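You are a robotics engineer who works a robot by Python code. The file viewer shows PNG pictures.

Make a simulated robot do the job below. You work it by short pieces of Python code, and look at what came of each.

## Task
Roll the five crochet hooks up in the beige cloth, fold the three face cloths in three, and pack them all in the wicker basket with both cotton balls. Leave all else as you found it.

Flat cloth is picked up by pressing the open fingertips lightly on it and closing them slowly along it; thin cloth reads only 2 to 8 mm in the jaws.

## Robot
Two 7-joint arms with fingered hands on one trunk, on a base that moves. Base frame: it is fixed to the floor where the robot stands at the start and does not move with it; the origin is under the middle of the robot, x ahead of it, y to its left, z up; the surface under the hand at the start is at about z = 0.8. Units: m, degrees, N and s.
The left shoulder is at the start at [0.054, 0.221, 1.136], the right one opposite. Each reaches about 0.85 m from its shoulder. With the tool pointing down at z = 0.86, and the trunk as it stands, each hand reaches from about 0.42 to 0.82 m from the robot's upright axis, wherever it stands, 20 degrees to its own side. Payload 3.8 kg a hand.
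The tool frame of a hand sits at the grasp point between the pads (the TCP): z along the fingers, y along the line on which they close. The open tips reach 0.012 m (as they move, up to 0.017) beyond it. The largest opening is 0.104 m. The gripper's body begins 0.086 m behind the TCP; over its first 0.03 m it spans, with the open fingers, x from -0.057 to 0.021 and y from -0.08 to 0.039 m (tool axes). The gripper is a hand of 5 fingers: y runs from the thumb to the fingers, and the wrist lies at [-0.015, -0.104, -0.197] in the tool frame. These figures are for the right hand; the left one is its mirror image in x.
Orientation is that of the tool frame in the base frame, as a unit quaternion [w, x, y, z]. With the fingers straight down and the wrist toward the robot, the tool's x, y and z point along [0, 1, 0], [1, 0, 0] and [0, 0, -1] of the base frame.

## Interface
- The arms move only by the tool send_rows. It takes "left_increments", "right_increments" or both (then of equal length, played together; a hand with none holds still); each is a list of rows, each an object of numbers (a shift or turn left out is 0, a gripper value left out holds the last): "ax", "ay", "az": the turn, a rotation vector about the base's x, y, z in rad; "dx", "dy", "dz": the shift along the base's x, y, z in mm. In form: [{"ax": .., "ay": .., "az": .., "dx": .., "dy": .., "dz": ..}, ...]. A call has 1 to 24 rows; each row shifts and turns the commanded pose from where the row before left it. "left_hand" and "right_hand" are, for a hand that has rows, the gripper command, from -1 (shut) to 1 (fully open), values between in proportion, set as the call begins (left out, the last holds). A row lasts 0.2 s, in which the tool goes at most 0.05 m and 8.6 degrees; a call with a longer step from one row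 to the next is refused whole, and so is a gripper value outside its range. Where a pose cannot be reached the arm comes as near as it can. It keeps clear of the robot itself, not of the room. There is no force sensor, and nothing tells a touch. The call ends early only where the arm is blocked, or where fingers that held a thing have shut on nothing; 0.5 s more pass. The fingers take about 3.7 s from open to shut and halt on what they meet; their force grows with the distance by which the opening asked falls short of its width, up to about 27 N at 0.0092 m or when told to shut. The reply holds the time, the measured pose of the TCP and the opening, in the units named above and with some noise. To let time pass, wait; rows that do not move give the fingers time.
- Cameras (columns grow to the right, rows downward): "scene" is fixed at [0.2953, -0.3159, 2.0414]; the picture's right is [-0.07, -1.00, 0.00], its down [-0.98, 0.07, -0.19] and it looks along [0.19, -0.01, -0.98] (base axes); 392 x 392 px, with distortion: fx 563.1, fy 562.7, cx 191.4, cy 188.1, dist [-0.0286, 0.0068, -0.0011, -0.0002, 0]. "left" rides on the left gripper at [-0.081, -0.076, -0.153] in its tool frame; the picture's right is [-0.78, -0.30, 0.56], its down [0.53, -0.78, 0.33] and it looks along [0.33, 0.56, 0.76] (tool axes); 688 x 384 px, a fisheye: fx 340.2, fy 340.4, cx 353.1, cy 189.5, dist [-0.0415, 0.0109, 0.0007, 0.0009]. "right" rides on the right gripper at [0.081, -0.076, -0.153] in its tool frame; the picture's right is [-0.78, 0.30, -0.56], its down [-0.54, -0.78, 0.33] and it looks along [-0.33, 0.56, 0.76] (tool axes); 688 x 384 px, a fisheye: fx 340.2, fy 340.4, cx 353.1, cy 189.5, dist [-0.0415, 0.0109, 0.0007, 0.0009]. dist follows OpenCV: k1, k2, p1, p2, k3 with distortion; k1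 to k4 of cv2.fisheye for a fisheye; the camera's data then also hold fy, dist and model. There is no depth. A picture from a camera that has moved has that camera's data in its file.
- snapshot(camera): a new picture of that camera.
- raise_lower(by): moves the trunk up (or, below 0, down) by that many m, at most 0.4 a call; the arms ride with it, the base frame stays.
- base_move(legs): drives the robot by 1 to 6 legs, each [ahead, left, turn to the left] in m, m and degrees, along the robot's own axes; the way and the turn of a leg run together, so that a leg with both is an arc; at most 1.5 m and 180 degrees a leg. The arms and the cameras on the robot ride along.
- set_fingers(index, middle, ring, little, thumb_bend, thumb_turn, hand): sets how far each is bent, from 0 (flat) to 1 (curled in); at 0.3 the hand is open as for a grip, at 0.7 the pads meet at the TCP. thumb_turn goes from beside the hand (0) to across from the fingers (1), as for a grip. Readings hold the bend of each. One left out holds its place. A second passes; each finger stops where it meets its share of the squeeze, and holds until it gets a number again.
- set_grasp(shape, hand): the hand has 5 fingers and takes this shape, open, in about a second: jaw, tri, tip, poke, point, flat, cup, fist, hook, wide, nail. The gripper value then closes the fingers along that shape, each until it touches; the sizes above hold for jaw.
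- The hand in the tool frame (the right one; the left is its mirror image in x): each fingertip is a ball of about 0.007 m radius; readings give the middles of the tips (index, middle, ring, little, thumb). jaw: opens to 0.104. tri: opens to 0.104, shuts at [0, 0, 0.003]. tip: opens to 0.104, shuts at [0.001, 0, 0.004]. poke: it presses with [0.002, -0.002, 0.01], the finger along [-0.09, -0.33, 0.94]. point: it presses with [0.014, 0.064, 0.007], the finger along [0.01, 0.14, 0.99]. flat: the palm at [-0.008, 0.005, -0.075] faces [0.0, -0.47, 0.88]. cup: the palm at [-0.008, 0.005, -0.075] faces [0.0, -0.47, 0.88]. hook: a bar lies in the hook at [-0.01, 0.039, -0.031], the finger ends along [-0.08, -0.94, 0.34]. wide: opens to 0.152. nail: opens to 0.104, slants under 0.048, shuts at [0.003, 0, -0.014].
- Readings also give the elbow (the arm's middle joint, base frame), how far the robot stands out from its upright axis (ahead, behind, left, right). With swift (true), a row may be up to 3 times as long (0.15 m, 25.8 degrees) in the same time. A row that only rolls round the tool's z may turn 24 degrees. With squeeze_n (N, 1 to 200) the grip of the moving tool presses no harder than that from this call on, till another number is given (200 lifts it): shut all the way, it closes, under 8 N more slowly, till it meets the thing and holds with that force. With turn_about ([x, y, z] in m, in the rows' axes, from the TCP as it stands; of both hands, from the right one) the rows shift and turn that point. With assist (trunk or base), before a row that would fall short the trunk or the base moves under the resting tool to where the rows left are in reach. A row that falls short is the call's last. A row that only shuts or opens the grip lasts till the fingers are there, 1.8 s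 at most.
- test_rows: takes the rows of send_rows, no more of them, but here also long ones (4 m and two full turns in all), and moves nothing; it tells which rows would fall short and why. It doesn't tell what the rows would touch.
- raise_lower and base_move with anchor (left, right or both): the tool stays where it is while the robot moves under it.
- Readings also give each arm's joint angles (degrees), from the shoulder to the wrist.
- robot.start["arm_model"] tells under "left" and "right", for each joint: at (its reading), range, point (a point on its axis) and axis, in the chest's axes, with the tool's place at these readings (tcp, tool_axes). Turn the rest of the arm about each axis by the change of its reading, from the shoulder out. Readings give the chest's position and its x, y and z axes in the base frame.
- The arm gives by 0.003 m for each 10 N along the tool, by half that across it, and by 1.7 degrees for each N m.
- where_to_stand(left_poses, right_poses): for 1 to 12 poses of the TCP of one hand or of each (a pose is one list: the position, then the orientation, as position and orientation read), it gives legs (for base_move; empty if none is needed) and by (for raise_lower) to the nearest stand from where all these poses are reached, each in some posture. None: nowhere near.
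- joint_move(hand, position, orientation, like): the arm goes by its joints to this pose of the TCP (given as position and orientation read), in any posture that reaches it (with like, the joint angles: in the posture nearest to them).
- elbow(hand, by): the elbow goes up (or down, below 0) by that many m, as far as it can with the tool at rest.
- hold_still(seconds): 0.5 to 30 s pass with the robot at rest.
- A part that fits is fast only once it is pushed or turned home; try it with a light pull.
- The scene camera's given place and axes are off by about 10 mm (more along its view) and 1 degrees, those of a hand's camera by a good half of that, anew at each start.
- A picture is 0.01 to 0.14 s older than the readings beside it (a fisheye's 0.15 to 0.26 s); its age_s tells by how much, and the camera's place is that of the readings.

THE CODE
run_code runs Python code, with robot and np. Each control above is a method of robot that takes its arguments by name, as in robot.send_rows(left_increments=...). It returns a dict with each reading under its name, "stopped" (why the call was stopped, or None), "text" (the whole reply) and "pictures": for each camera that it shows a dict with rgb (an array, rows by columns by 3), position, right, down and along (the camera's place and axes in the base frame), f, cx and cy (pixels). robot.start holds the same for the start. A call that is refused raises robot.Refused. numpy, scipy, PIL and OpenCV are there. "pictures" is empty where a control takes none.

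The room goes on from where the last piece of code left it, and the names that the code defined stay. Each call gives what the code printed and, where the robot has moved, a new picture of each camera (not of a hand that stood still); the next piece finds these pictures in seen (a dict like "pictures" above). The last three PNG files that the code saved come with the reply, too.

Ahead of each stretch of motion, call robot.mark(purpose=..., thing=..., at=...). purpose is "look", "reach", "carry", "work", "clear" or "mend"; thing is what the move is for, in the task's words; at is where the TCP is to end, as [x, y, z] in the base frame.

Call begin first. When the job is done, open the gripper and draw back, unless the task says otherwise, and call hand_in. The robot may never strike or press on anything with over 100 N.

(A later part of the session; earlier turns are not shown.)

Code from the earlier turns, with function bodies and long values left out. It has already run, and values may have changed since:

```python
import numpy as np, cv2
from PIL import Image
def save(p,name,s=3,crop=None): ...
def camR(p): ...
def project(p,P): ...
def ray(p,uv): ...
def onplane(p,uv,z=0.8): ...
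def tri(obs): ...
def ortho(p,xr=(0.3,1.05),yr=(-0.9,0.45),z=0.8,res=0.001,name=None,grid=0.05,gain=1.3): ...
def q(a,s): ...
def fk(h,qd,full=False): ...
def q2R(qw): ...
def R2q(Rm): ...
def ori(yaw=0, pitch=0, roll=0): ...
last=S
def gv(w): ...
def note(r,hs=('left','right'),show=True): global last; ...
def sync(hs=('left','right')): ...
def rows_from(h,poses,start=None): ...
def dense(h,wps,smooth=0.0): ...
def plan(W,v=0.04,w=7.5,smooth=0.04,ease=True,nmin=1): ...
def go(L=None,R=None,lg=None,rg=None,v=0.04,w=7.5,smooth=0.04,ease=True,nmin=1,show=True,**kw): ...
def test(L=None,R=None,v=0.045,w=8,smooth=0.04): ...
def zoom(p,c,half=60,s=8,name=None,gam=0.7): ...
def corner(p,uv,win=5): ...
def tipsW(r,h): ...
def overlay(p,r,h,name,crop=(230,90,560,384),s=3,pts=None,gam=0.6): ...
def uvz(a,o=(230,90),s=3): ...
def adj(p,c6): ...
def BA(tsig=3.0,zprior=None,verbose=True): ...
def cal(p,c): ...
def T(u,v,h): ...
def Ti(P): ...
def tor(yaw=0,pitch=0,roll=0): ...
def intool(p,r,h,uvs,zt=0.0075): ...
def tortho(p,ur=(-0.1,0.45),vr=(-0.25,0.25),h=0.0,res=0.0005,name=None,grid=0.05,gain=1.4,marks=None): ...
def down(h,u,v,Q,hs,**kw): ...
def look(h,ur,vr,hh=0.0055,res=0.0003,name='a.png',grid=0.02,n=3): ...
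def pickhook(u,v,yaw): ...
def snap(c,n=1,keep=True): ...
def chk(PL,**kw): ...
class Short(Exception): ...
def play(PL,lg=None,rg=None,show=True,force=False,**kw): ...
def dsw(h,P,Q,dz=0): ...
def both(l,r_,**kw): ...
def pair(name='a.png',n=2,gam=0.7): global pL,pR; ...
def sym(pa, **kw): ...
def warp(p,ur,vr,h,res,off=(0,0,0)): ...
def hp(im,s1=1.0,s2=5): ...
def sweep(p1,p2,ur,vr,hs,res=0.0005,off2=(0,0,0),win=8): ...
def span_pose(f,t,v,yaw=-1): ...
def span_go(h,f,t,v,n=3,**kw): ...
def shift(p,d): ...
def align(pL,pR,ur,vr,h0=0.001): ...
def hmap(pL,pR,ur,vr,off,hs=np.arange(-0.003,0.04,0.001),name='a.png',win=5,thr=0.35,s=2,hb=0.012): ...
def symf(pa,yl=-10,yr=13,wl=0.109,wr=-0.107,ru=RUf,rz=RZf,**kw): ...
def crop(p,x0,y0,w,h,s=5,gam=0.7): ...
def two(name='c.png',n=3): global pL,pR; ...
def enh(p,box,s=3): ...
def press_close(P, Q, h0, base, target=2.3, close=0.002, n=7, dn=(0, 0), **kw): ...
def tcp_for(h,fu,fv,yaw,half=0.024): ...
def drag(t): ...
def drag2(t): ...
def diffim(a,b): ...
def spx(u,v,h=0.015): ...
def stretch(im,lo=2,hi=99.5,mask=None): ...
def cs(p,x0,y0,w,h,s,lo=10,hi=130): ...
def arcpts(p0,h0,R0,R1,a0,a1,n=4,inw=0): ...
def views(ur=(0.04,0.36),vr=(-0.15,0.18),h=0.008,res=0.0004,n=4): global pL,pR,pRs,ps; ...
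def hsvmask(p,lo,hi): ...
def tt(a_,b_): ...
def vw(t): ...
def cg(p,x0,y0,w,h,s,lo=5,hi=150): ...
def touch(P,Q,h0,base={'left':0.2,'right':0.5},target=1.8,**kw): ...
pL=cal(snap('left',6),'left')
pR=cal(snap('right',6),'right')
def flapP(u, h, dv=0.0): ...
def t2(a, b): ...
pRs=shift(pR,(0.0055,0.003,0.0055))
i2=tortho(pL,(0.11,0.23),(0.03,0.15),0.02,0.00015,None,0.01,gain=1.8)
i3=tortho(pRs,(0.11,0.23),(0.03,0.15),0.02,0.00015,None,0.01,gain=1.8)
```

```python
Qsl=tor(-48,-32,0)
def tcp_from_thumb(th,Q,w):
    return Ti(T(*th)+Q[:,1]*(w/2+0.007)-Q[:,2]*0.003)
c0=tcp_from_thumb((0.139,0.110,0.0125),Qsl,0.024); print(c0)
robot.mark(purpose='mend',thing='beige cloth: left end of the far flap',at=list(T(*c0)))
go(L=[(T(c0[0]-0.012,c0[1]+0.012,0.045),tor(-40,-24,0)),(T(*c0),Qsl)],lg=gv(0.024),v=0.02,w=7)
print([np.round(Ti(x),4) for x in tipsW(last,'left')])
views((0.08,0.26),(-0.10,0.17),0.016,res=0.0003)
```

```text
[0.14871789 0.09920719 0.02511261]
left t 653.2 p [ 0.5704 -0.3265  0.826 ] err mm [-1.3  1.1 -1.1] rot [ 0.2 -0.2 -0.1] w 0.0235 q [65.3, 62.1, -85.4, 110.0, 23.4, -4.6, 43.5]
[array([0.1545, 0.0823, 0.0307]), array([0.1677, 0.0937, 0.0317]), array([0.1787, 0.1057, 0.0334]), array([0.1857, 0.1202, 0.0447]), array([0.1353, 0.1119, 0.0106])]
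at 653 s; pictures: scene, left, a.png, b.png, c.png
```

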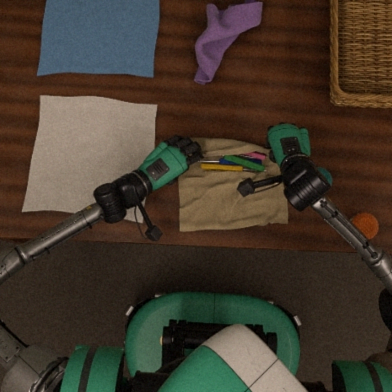

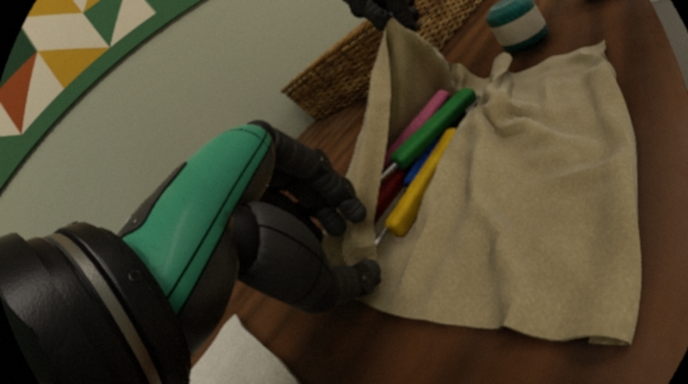

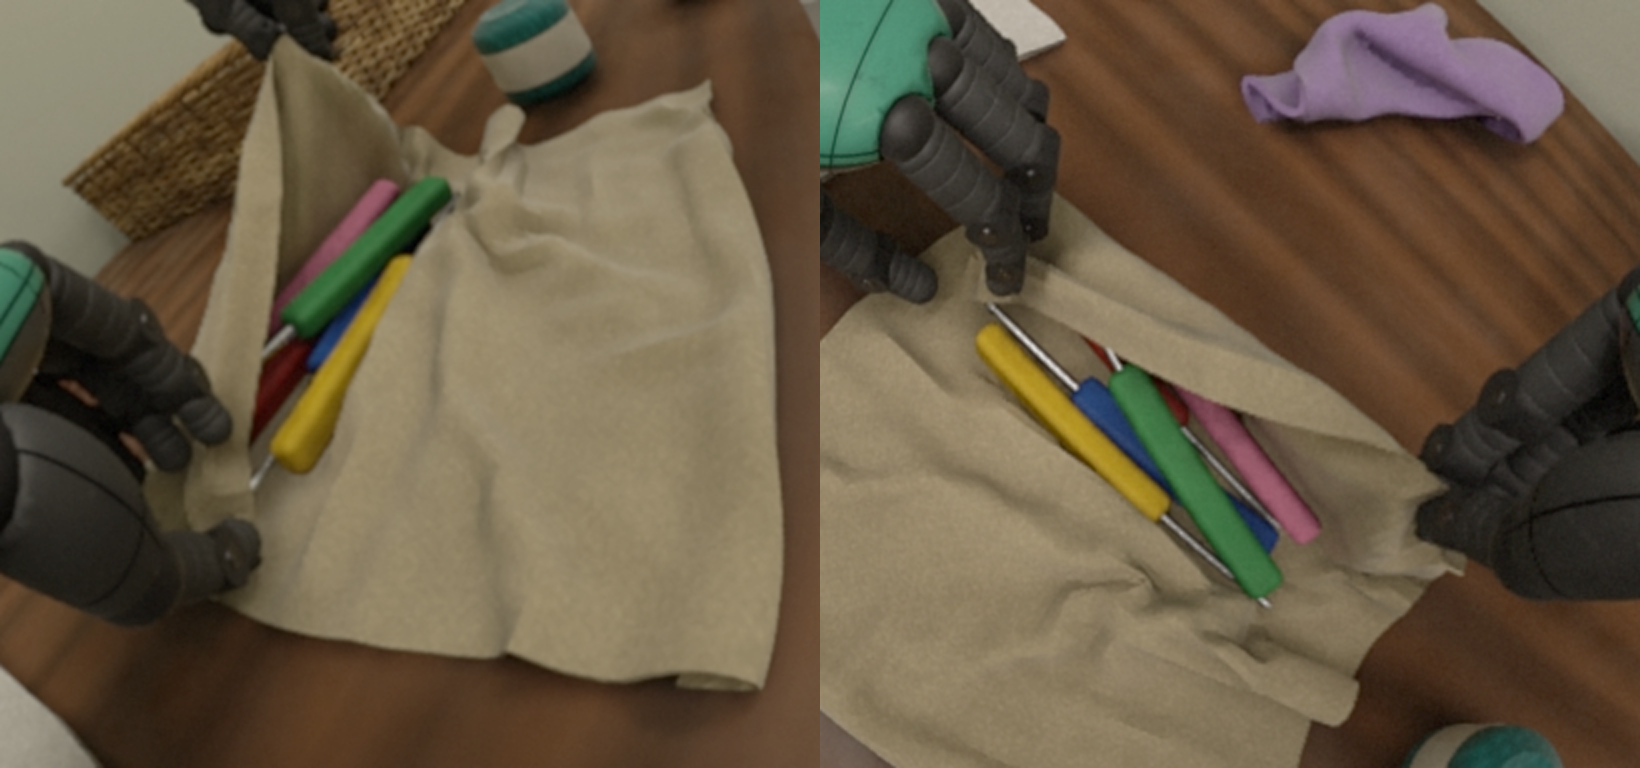

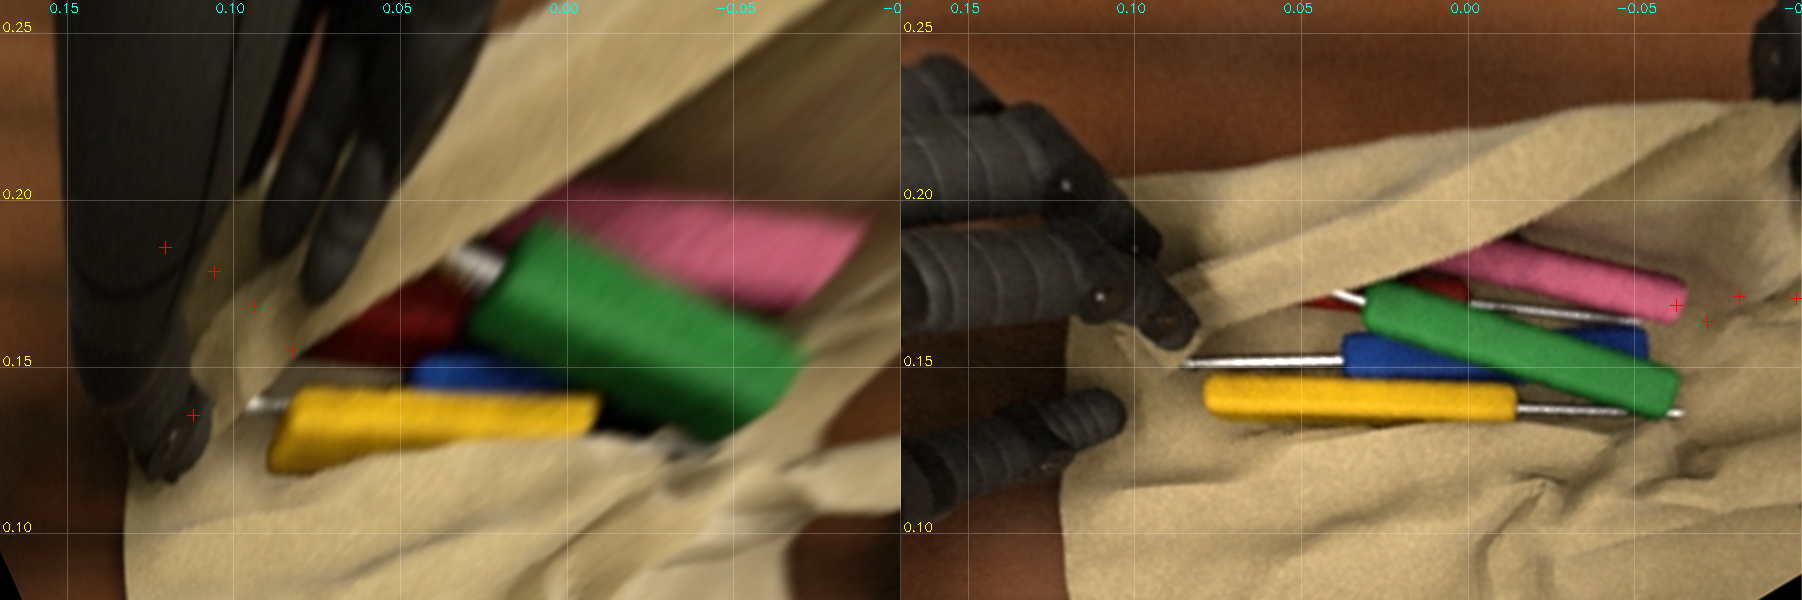

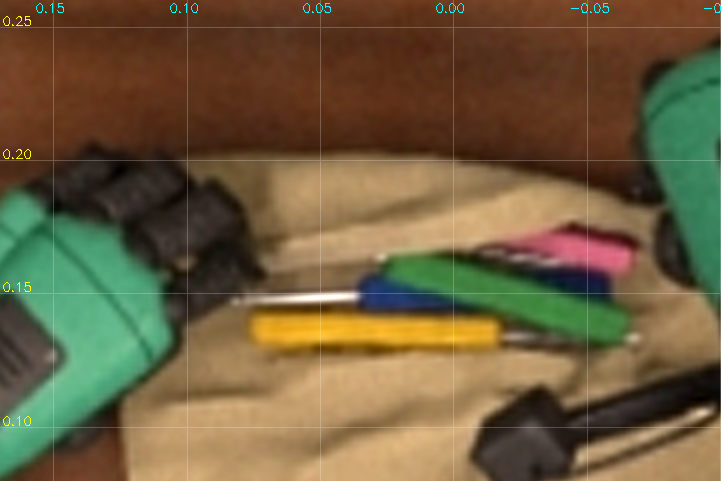

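```python
Image.fromarray(np.hstack([cg(pL,310,180,110,110,7.4),cg(pR,70,90,110,110,7.4)])).save('a.png')
for n,a,b in [('hem near corner',(250,492),(980,300)),('hem far corner',(186,483),(975,252)),('blue tip',(253,485),(990,305)),('yel butt',(290,458),(988,334)),('green shoulder',(292,325),(1120,370))]:
    print(n,t2(a,b))
```

```text
hem near corner (array([0.1527, 0.0916, 0.0068]), np.float64(0.5))
hem far corner (array([0.1579, 0.1017, 0.0239]), np.float64(0.0))
blue tip (array([0.155 , 0.0879, 0.0056]), np.float64(0.1))
yel butt (array([0.1448, 0.078 , 0.007 ]), np.float64(1.2))
green shoulder (array([0.166 , 0.0291, 0.022 ]), np.float64(0.6))
at 653 s; pictures: a.png
```

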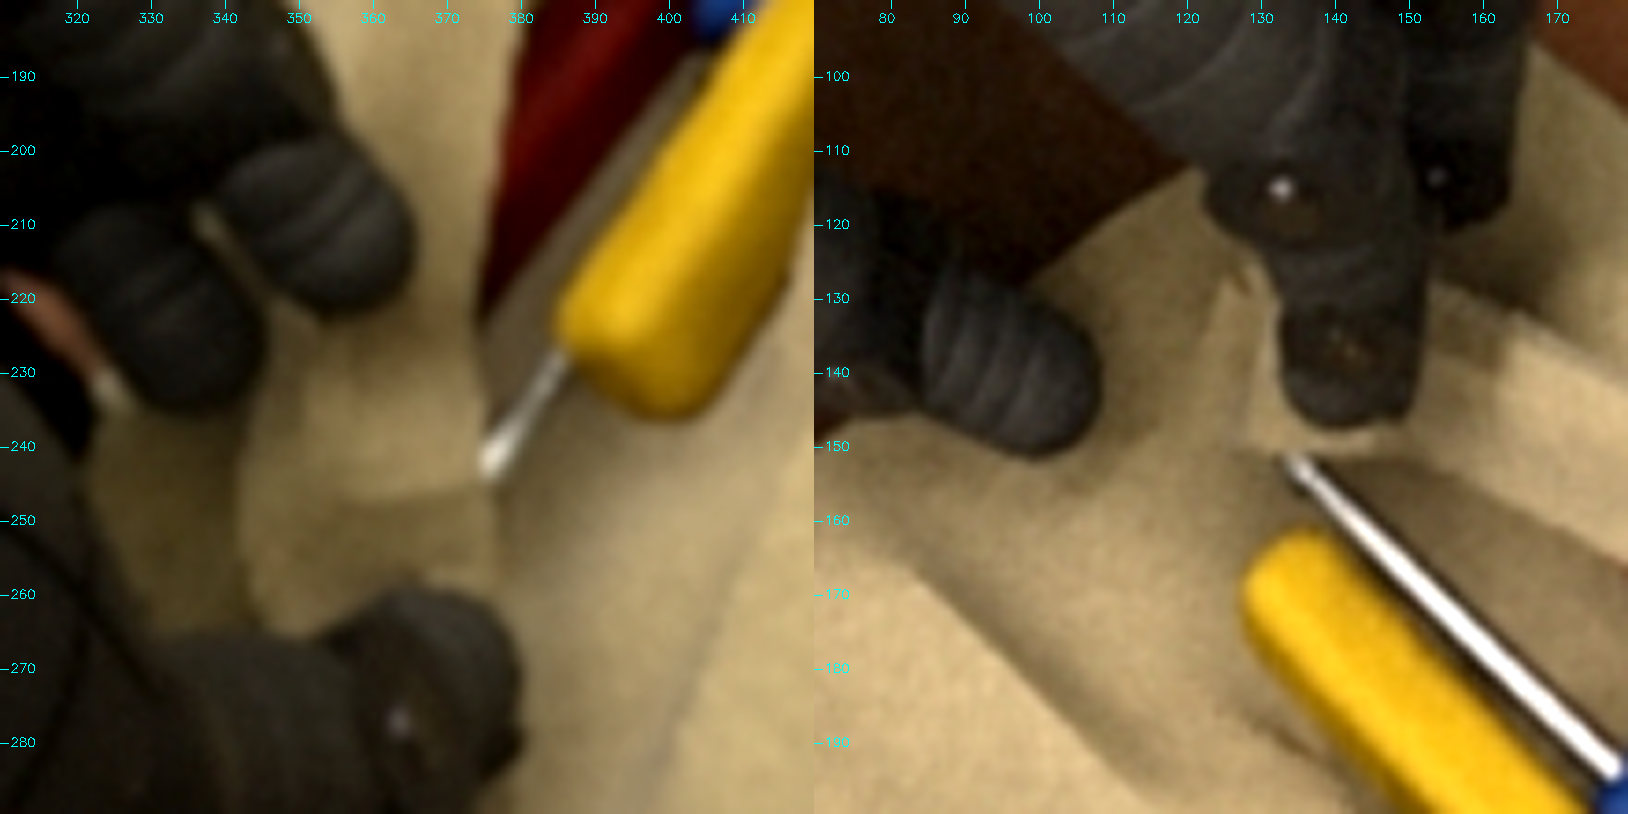

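```python
Qsl=tor(-48,-24,0)
go(L=[(T(0.159,0.0925,0.0225),Qsl)],nmin=3,show=False)
print([np.round(Ti(x),4) for x in tipsW(last,'left')])
play({'left':[(T(0.159+0.002*t,0.0925-0.001*t,0.0225-0.002*t),Qsl) for t in (0.3,0.6,1,1,1,1)]},lg=gv(0.002))
print(last['left_fingertips'])
views((0.08,0.26),(-0.10,0.17),0.016,res=0.0003)
```

```text
[array([0.1661, 0.0751, 0.0262]), array([0.1794, 0.0864, 0.0271]), array([0.1906, 0.0982, 0.0289]), array([0.1987, 0.1116, 0.0408]), array([0.1453, 0.1064, 0.011 ])]
left t 657.0 p [ 0.5813 -0.3357  0.8221] err mm [-1.5  1.2 -0.4] rot [-0.   0.  -0.1] w 0.0 q [87.0, 56.7, -106.1, 107.3, 34.8, -8.9, 43.3]
[[-0.0088, 0.0032, 0.0033], [0.0105, 0.0012, 0.0042], [0.0266, 0.0006, 0.0014], [0.0427, 0.0025, -0.0119], [0.001, -0.0006, 0.0032]]
at 657 s; pictures: scene, left, a.png, b.png, c.png
```

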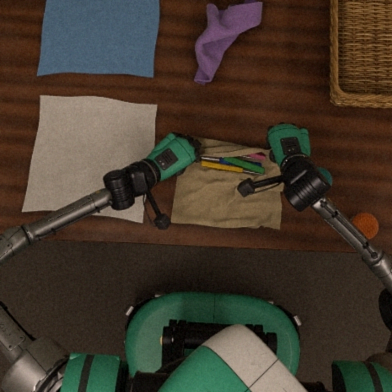

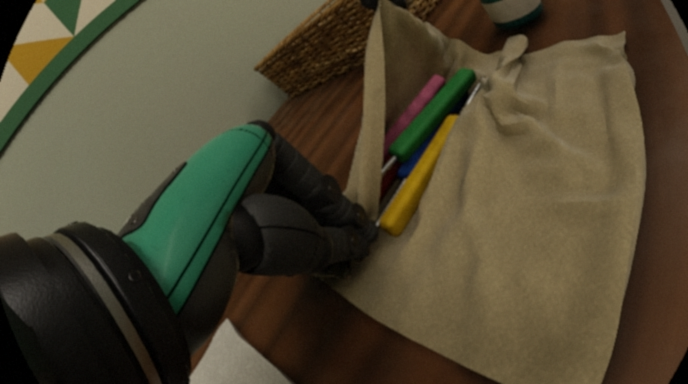

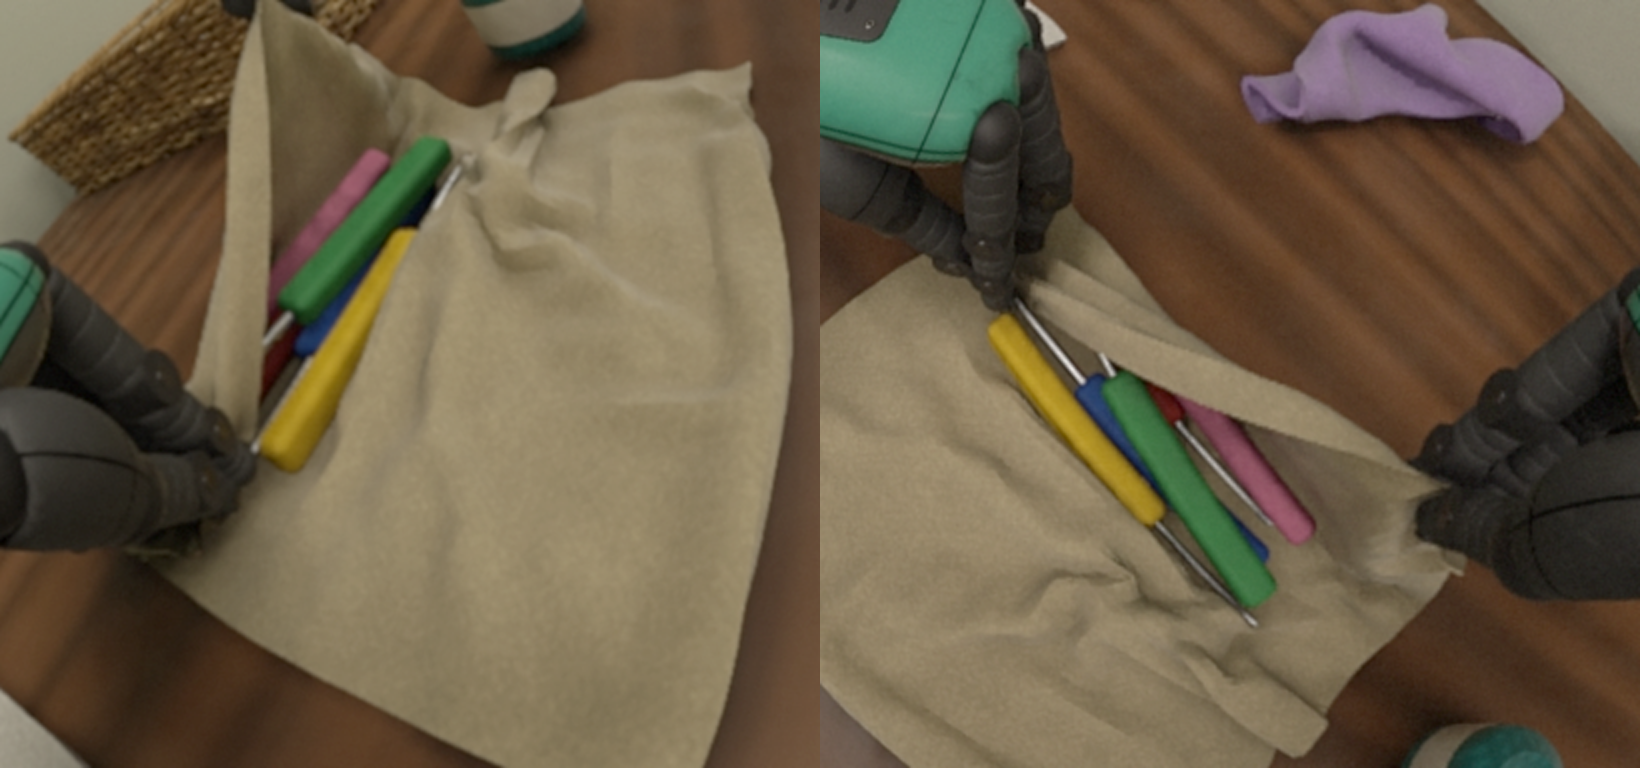

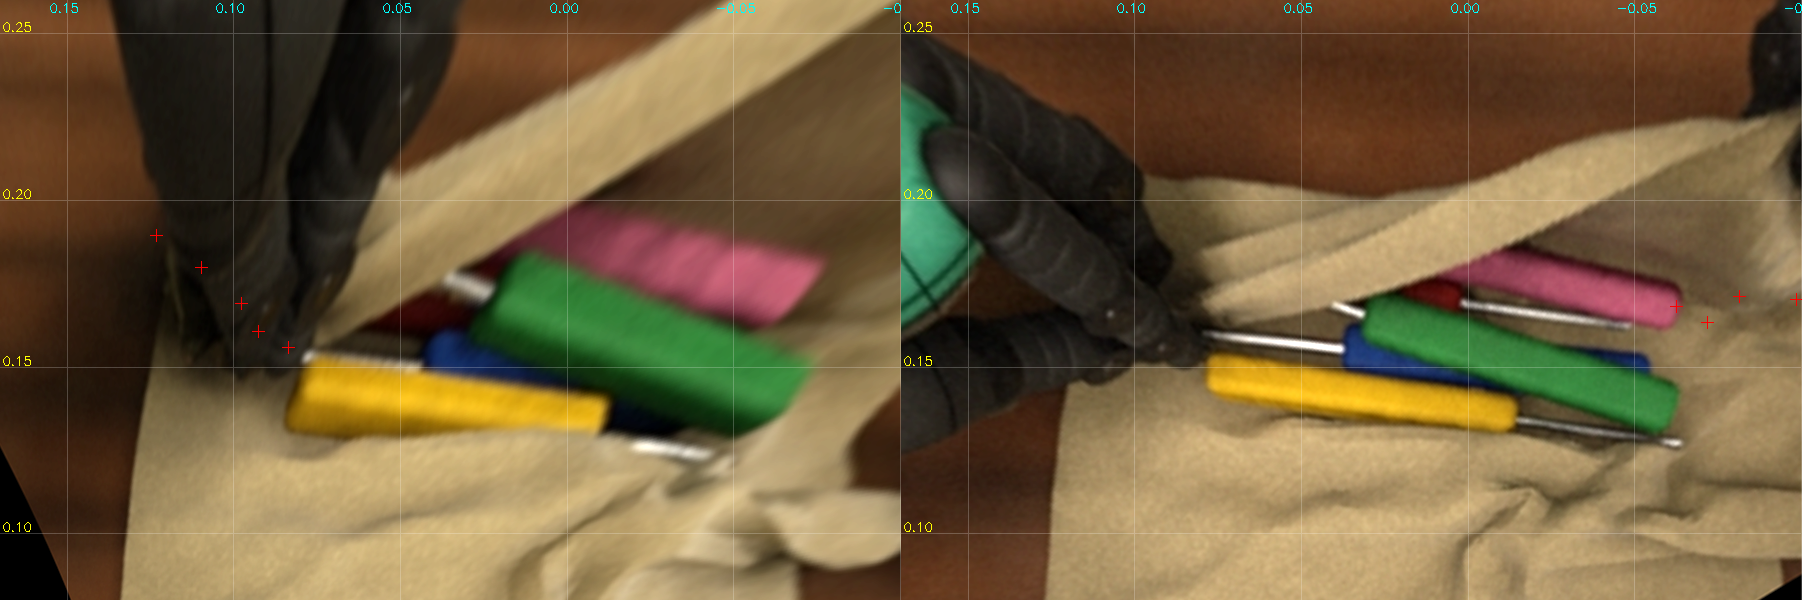

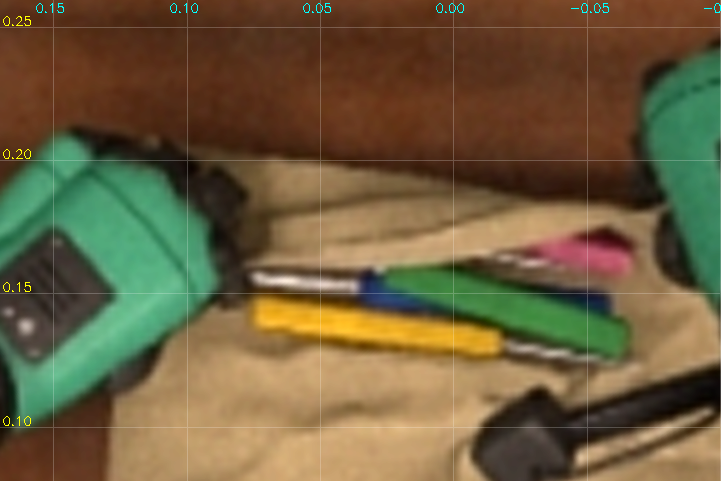

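```python
go(L=[(T(0.170,0.097,0.055),tor(-42,-16,0))],v=0.008)
print(last['left_fingertips'])
views((0.08,0.26),(-0.12,0.15),0.016,res=0.0003)
```

```text
left t 658.6 p [ 0.591  -0.3318  0.8561] err mm [-1.5  0.9 -0.9] rot [ 0.2 -0.  -0. ] w 0.0 q [102.8, 53.4, -115.3, 109.9, 47.9, -20.4, 44.1]
[[-0.0073, 0.004, 0.0038], [0.0106, 0.0035, 0.0027], [0.0273, 0.004, 0.0008], [0.0432, 0.0053, -0.0124], [0.0002, -0.0031, 0.0019]]
at 659 s; pictures: scene, left, a.png, b.png, c.png
```

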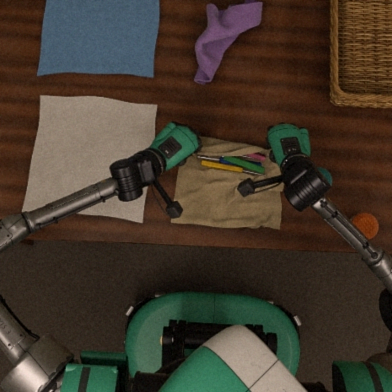

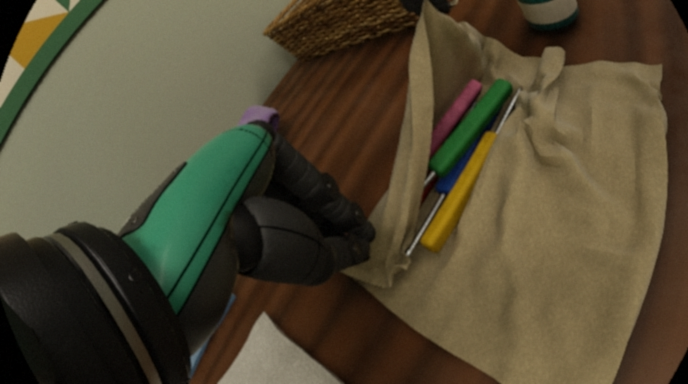

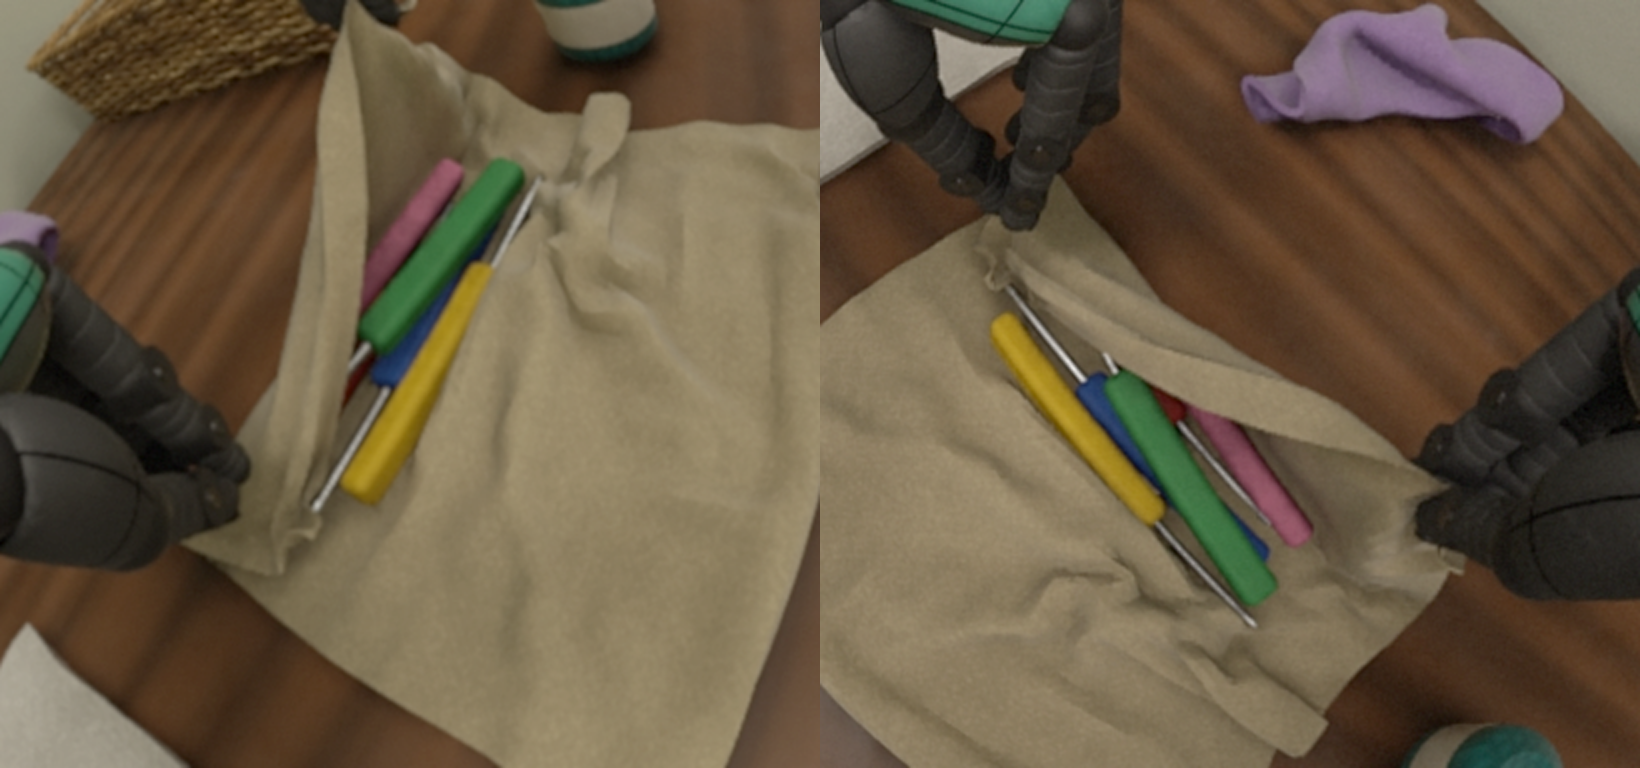

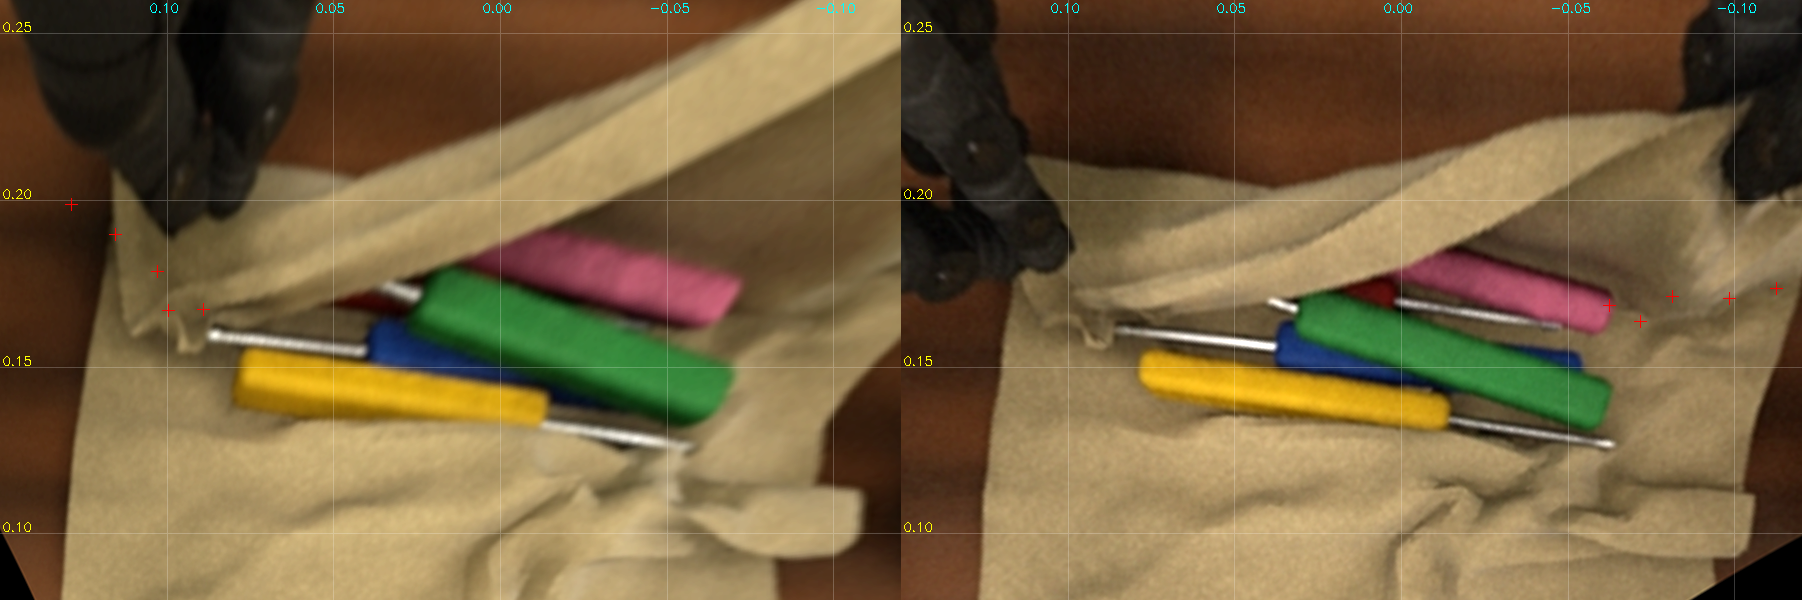

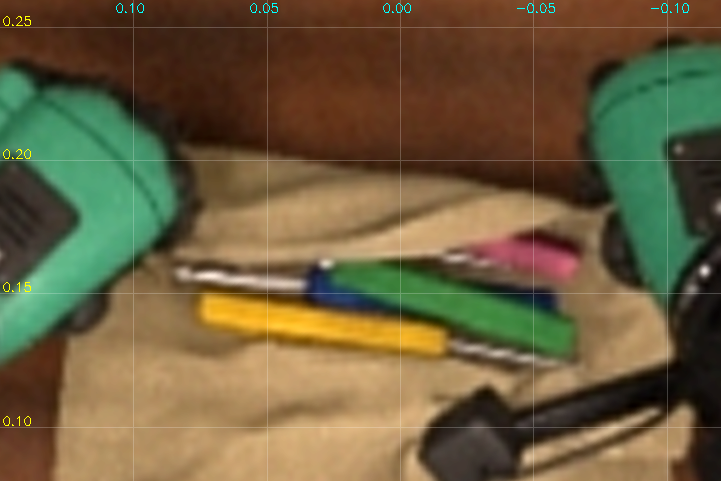

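```python
go(R=[(T(0.147,-0.066,0.097),tor(12,-3,0))],v=0.005,lg=None)
r=robot.hold_still(seconds=0.6); note(r,(),False)
print(last['right_fingertips'][4])
views((0.08,0.26),(-0.12,0.15),0.016,res=0.0003)
```

```text
right t 660.1 p [ 0.548  -0.4917  0.9001] err mm [ 0.2 -0.6  1.1] rot [ 0.2 -0.1  0.2] w 0.0 q [47.3, 30.3, -41.2, 116.0, 27.3, -88.0, 37.9]
[-0.0005, -0.002, 0.0032]
at 661 s; pictures: scene, right, a.png, b.png, c.png
```

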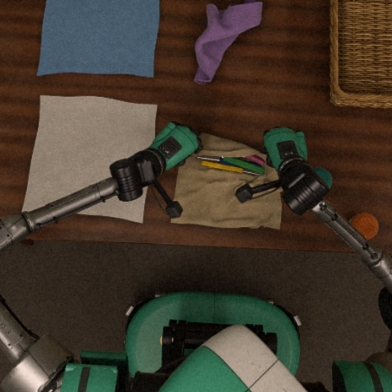

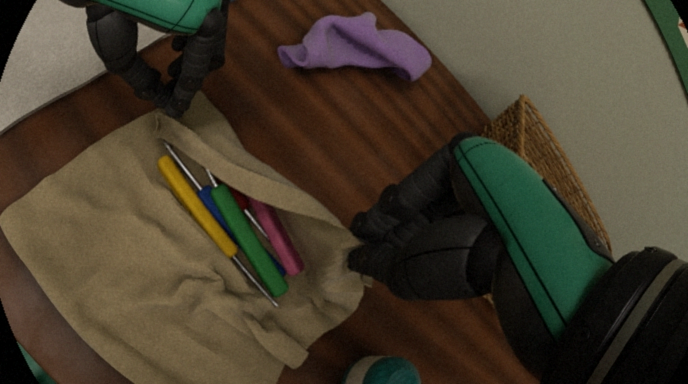

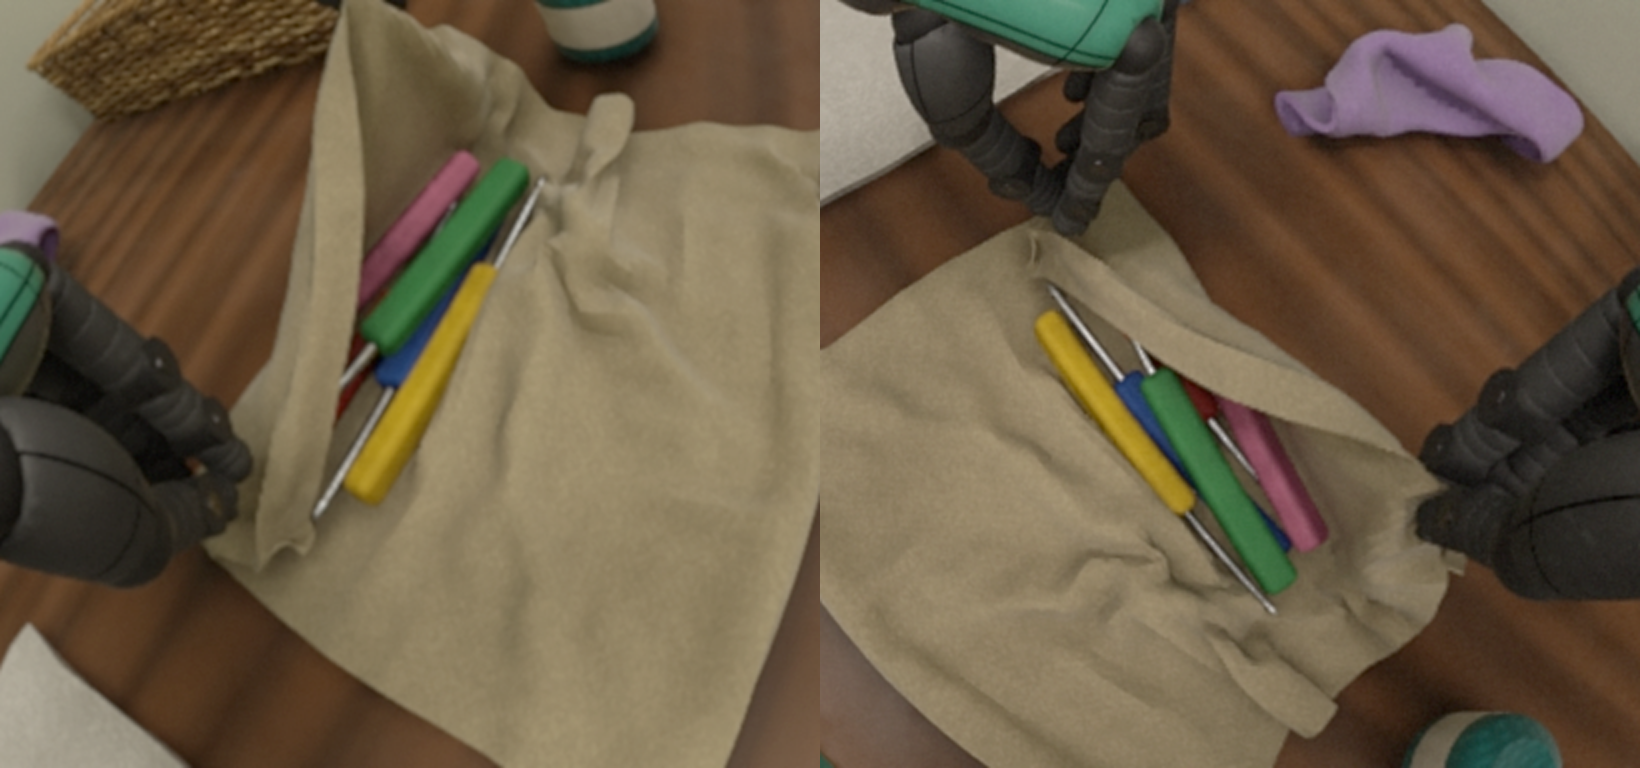

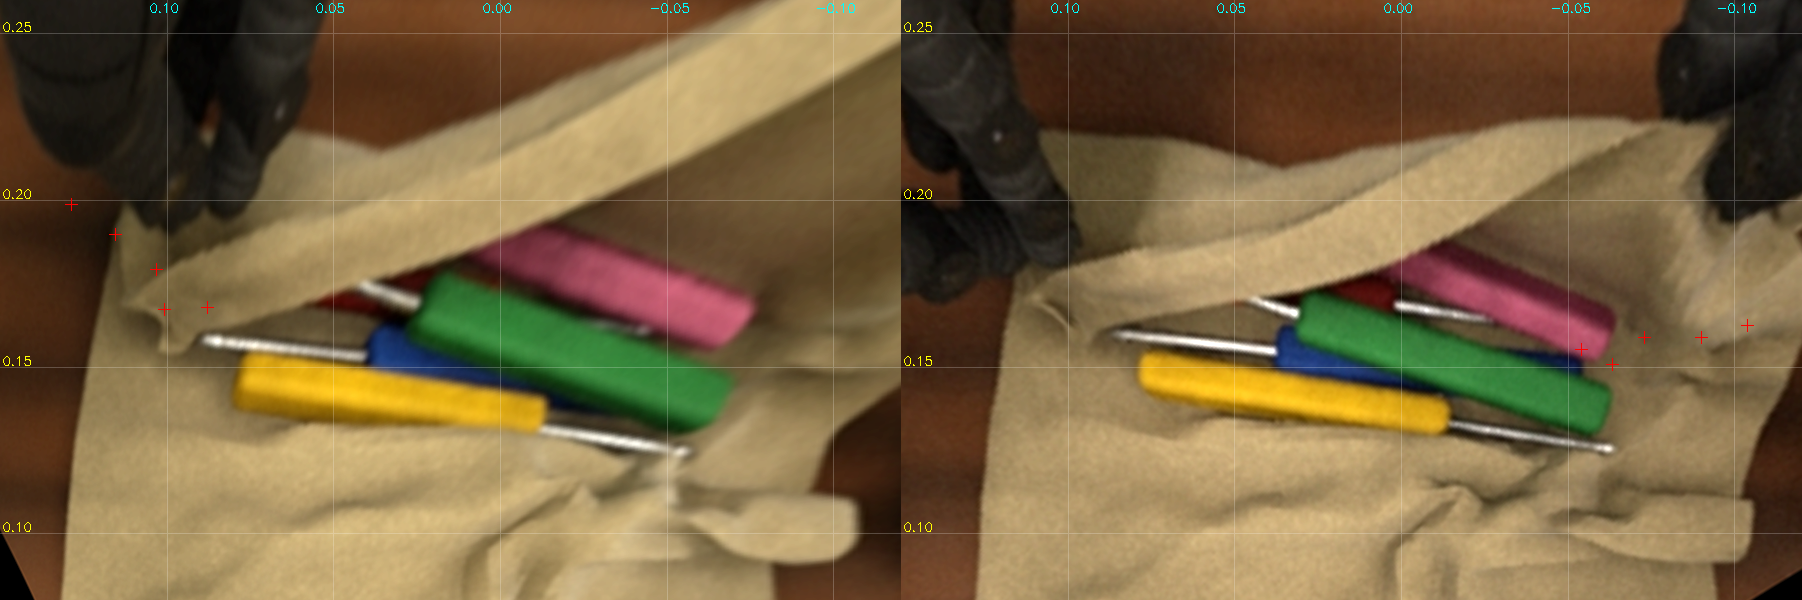

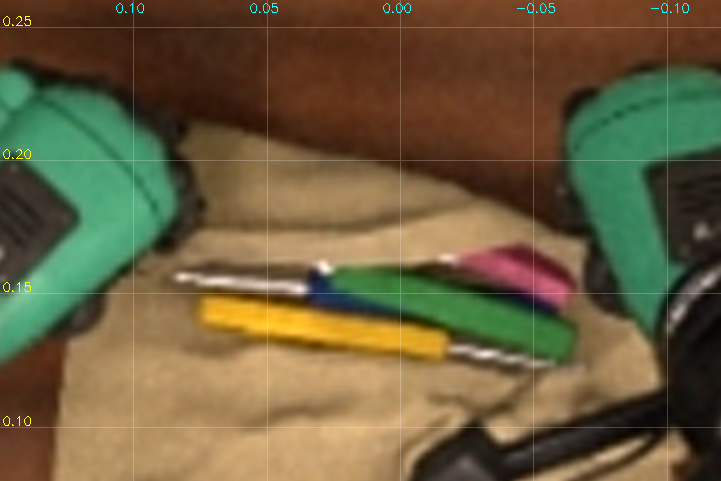

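```python
def curve(Lp,Rp):
    Lp=np.array(Lp,float); Rp=np.array(Rp,float); s=np.linspace(0,len(Lp)-1,120)
    Ld=np.c_[np.interp(s,range(len(Lp)),Lp[:,0]),np.interp(s,range(len(Lp)),Lp[:,1])]
    for b in Rp:
        res=[t2(a,b) for a in Ld]; k=int(np.argmin([abs(r[1]) for r in res])); print(b,np.round(Ld[k]),res[k])
curve([(318,512),(328,450),(337,400),(350,350),(360,300),(364,250),(365,200),(363,150),(358,90),(350,20)],
      [(1050,282),(1090,310),(1130,338),(1165,365),(1200,388),(1240,405),(1290,420),(1340,437),(1390,455)])
print()
curve([(262,500),(275,450),(290,400),(302,340),(310,280),(314,220),(316,160),(322,90)],
      [(1075,243),(1110,268),(1150,298),(1200,335),(1250,353),(1300,378),(1350,405)])
print(Ti(pL['position']),Ti(pRs['position']))
Image.fromarray(np.hstack([cg(pL,340,0,160,300,3.4),cg(pR,130,60,260,300,3.4)])).save('a.png')
```

```text
[1050.  282.] [318. 512.] (array([0.1619, 0.0876, 0.0124]), np.float64(1.2))
[1090.  310.] [328. 451.] (array([0.1662, 0.0671, 0.0153]), np.float64(0.1))
[1130.  338.] [343. 375.] (array([0.1635, 0.0447, 0.0283]), np.float64(0.0))
[1165.  365.] [357. 315.] (array([0.1611, 0.0268, 0.0377]), np.float64(0.1))
[1200.  388.] [364. 235.] (array([0.1531, 0.0108, 0.0584]), np.float64(0.0))
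[1240.  405.] [364. 186.] (array([ 0.1541, -0.0027,  0.0668]), np.float64(0.0))
[1290.  420.] [365. 194.] (array([ 0.1751, -0.0201,  0.0469]), np.float64(0.0))
[1340.  437.] [363. 160.] (array([ 0.1838, -0.0384,  0.0478]), np.float64(0.0))
[1390.  455.] [355.  68.] (array([ 0.1683, -0.0481,  0.0834]), np.float64(0.0))

[1075.  243.] [262. 500.] (array([0.1786, 0.0917, 0.0208]), np.float64(0.8))
[1110.  268.] [274. 453.] (array([0.1837, 0.0742, 0.02  ]), np.float64(0.1))
[1150.  298.] [294. 379.] (array([0.1802, 0.0506, 0.0316]), np.float64(0.0))
[1200.  335.] [312. 248.] (array([0.163 , 0.0225, 0.0662]), np.float64(0.0))
[1250.  353.] [314. 220.] (array([0.1742, 0.0066, 0.0622]), np.float64(0.0))
[1300.  378.] [318. 139.] (array([ 0.1672, -0.0106,  0.0821]), np.float64(0.0))
[1350.  405.] [322.  90.] (array([ 0.1674, -0.0268,  0.0902]), np.float64(0.4))
[0.0203307  0.12223669 0.18257804] [0.04677072 0.00100392 0.25606449]
at 661 s; pictures: a.png
```

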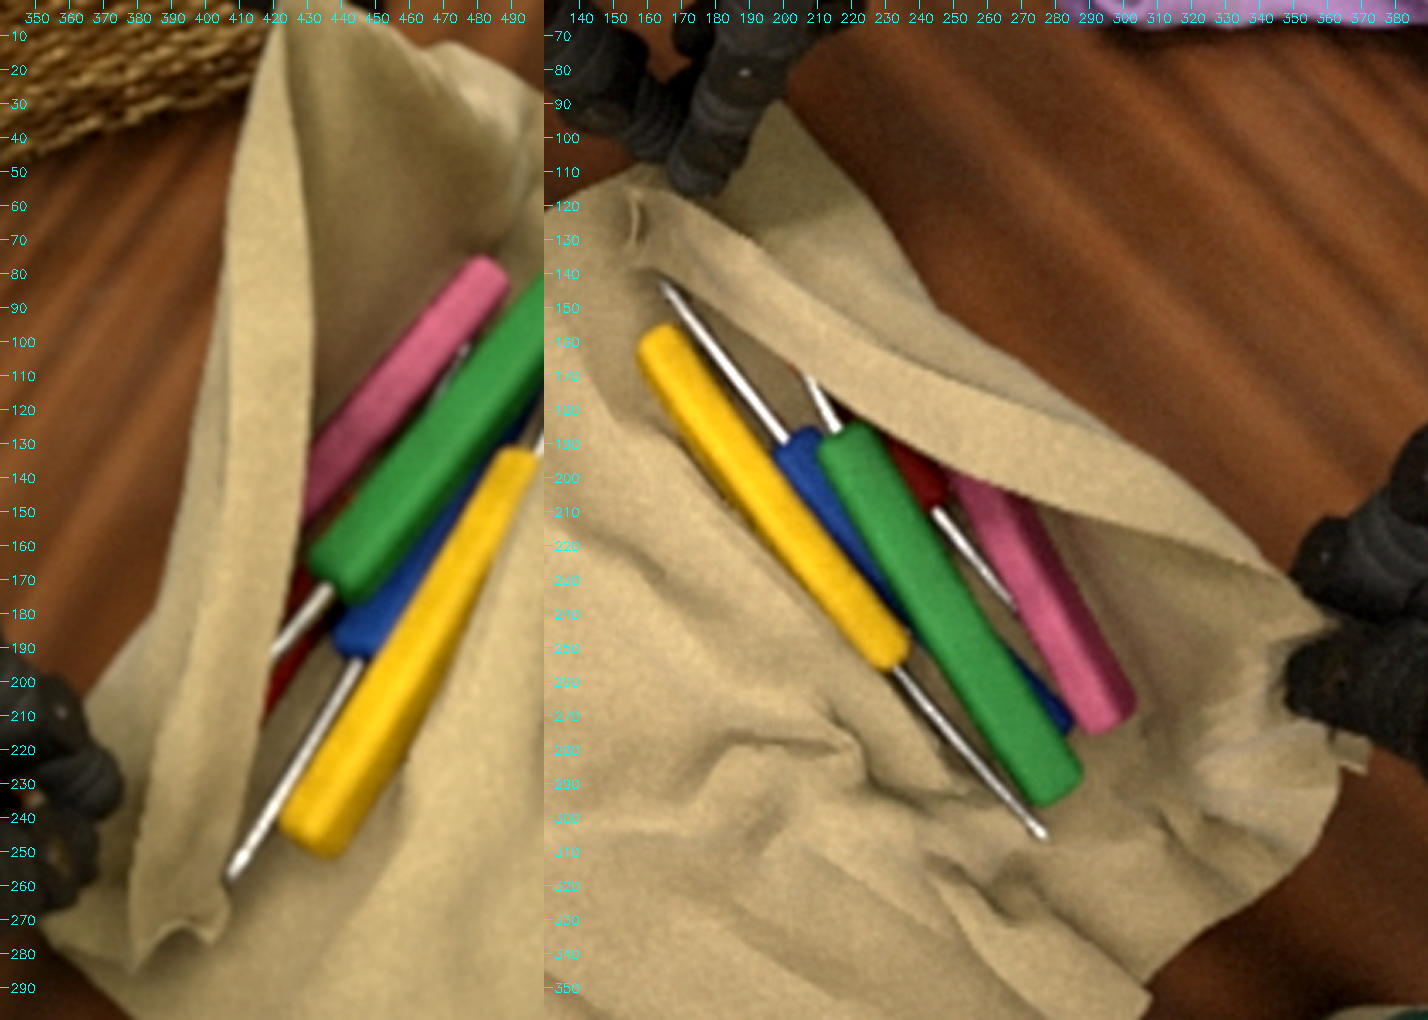

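```python
Qc=tor(-28,-10,0)
robot.mark(purpose='mend',thing='beige cloth: raised hem of the far flap',at=list(T(0.174,0.024,0.046)))
go(L=[(T(0.172,0.085,0.075),tor(-38,-14,0)),(T(0.174,0.034,0.08),tor(-30,-10,0)),(T(0.174,0.026,0.066),Qc)],
   R=[(T(0.150,-0.071,0.094),tor(28,-3,0)),(T(0.152,-0.075,0.091),tor(40,-3,0)),(T(0.152,-0.075,0.091),tor(40,-3,0))],lg=gv(0.038),v=0.02,w=6,smooth=0.015)
print([np.round(Ti(x),4) for x in tipsW(last,'left')],last['right_fingertips'][4])
views((0.08,0.26),(-0.12,0.15),0.04,res=0.0003)
```

```text
left t 663.1 p [ 0.5859 -0.4021  0.8669] err mm [-1.   1.4 -1.1] rot [0.2 0.2 0.2] w 0.0381 q [100.6, 37.9, -107.6, 107.7, 42.3, -45.1, 66.3]
right t 663.1 p [ 0.552  -0.5011  0.8942] err mm [ 0.4 -0.4  1.2] rot [0.3 0.2 0.1] w 0.0 q [47.8, 35.9, -37.2, 110.0, 51.1, -75.6, 6.4]
[array([0.1935, 0.0104, 0.065 ]), array([0.2015, 0.0251, 0.0659]), array([0.2088, 0.0386, 0.0701]), array([0.2155, 0.0533, 0.0823]), array([0.1497, 0.0396, 0.0579])] [-0.0012, -0.002, 0.0029]
at 663 s; pictures: scene, right, left, a.png, b.png, c.png
```

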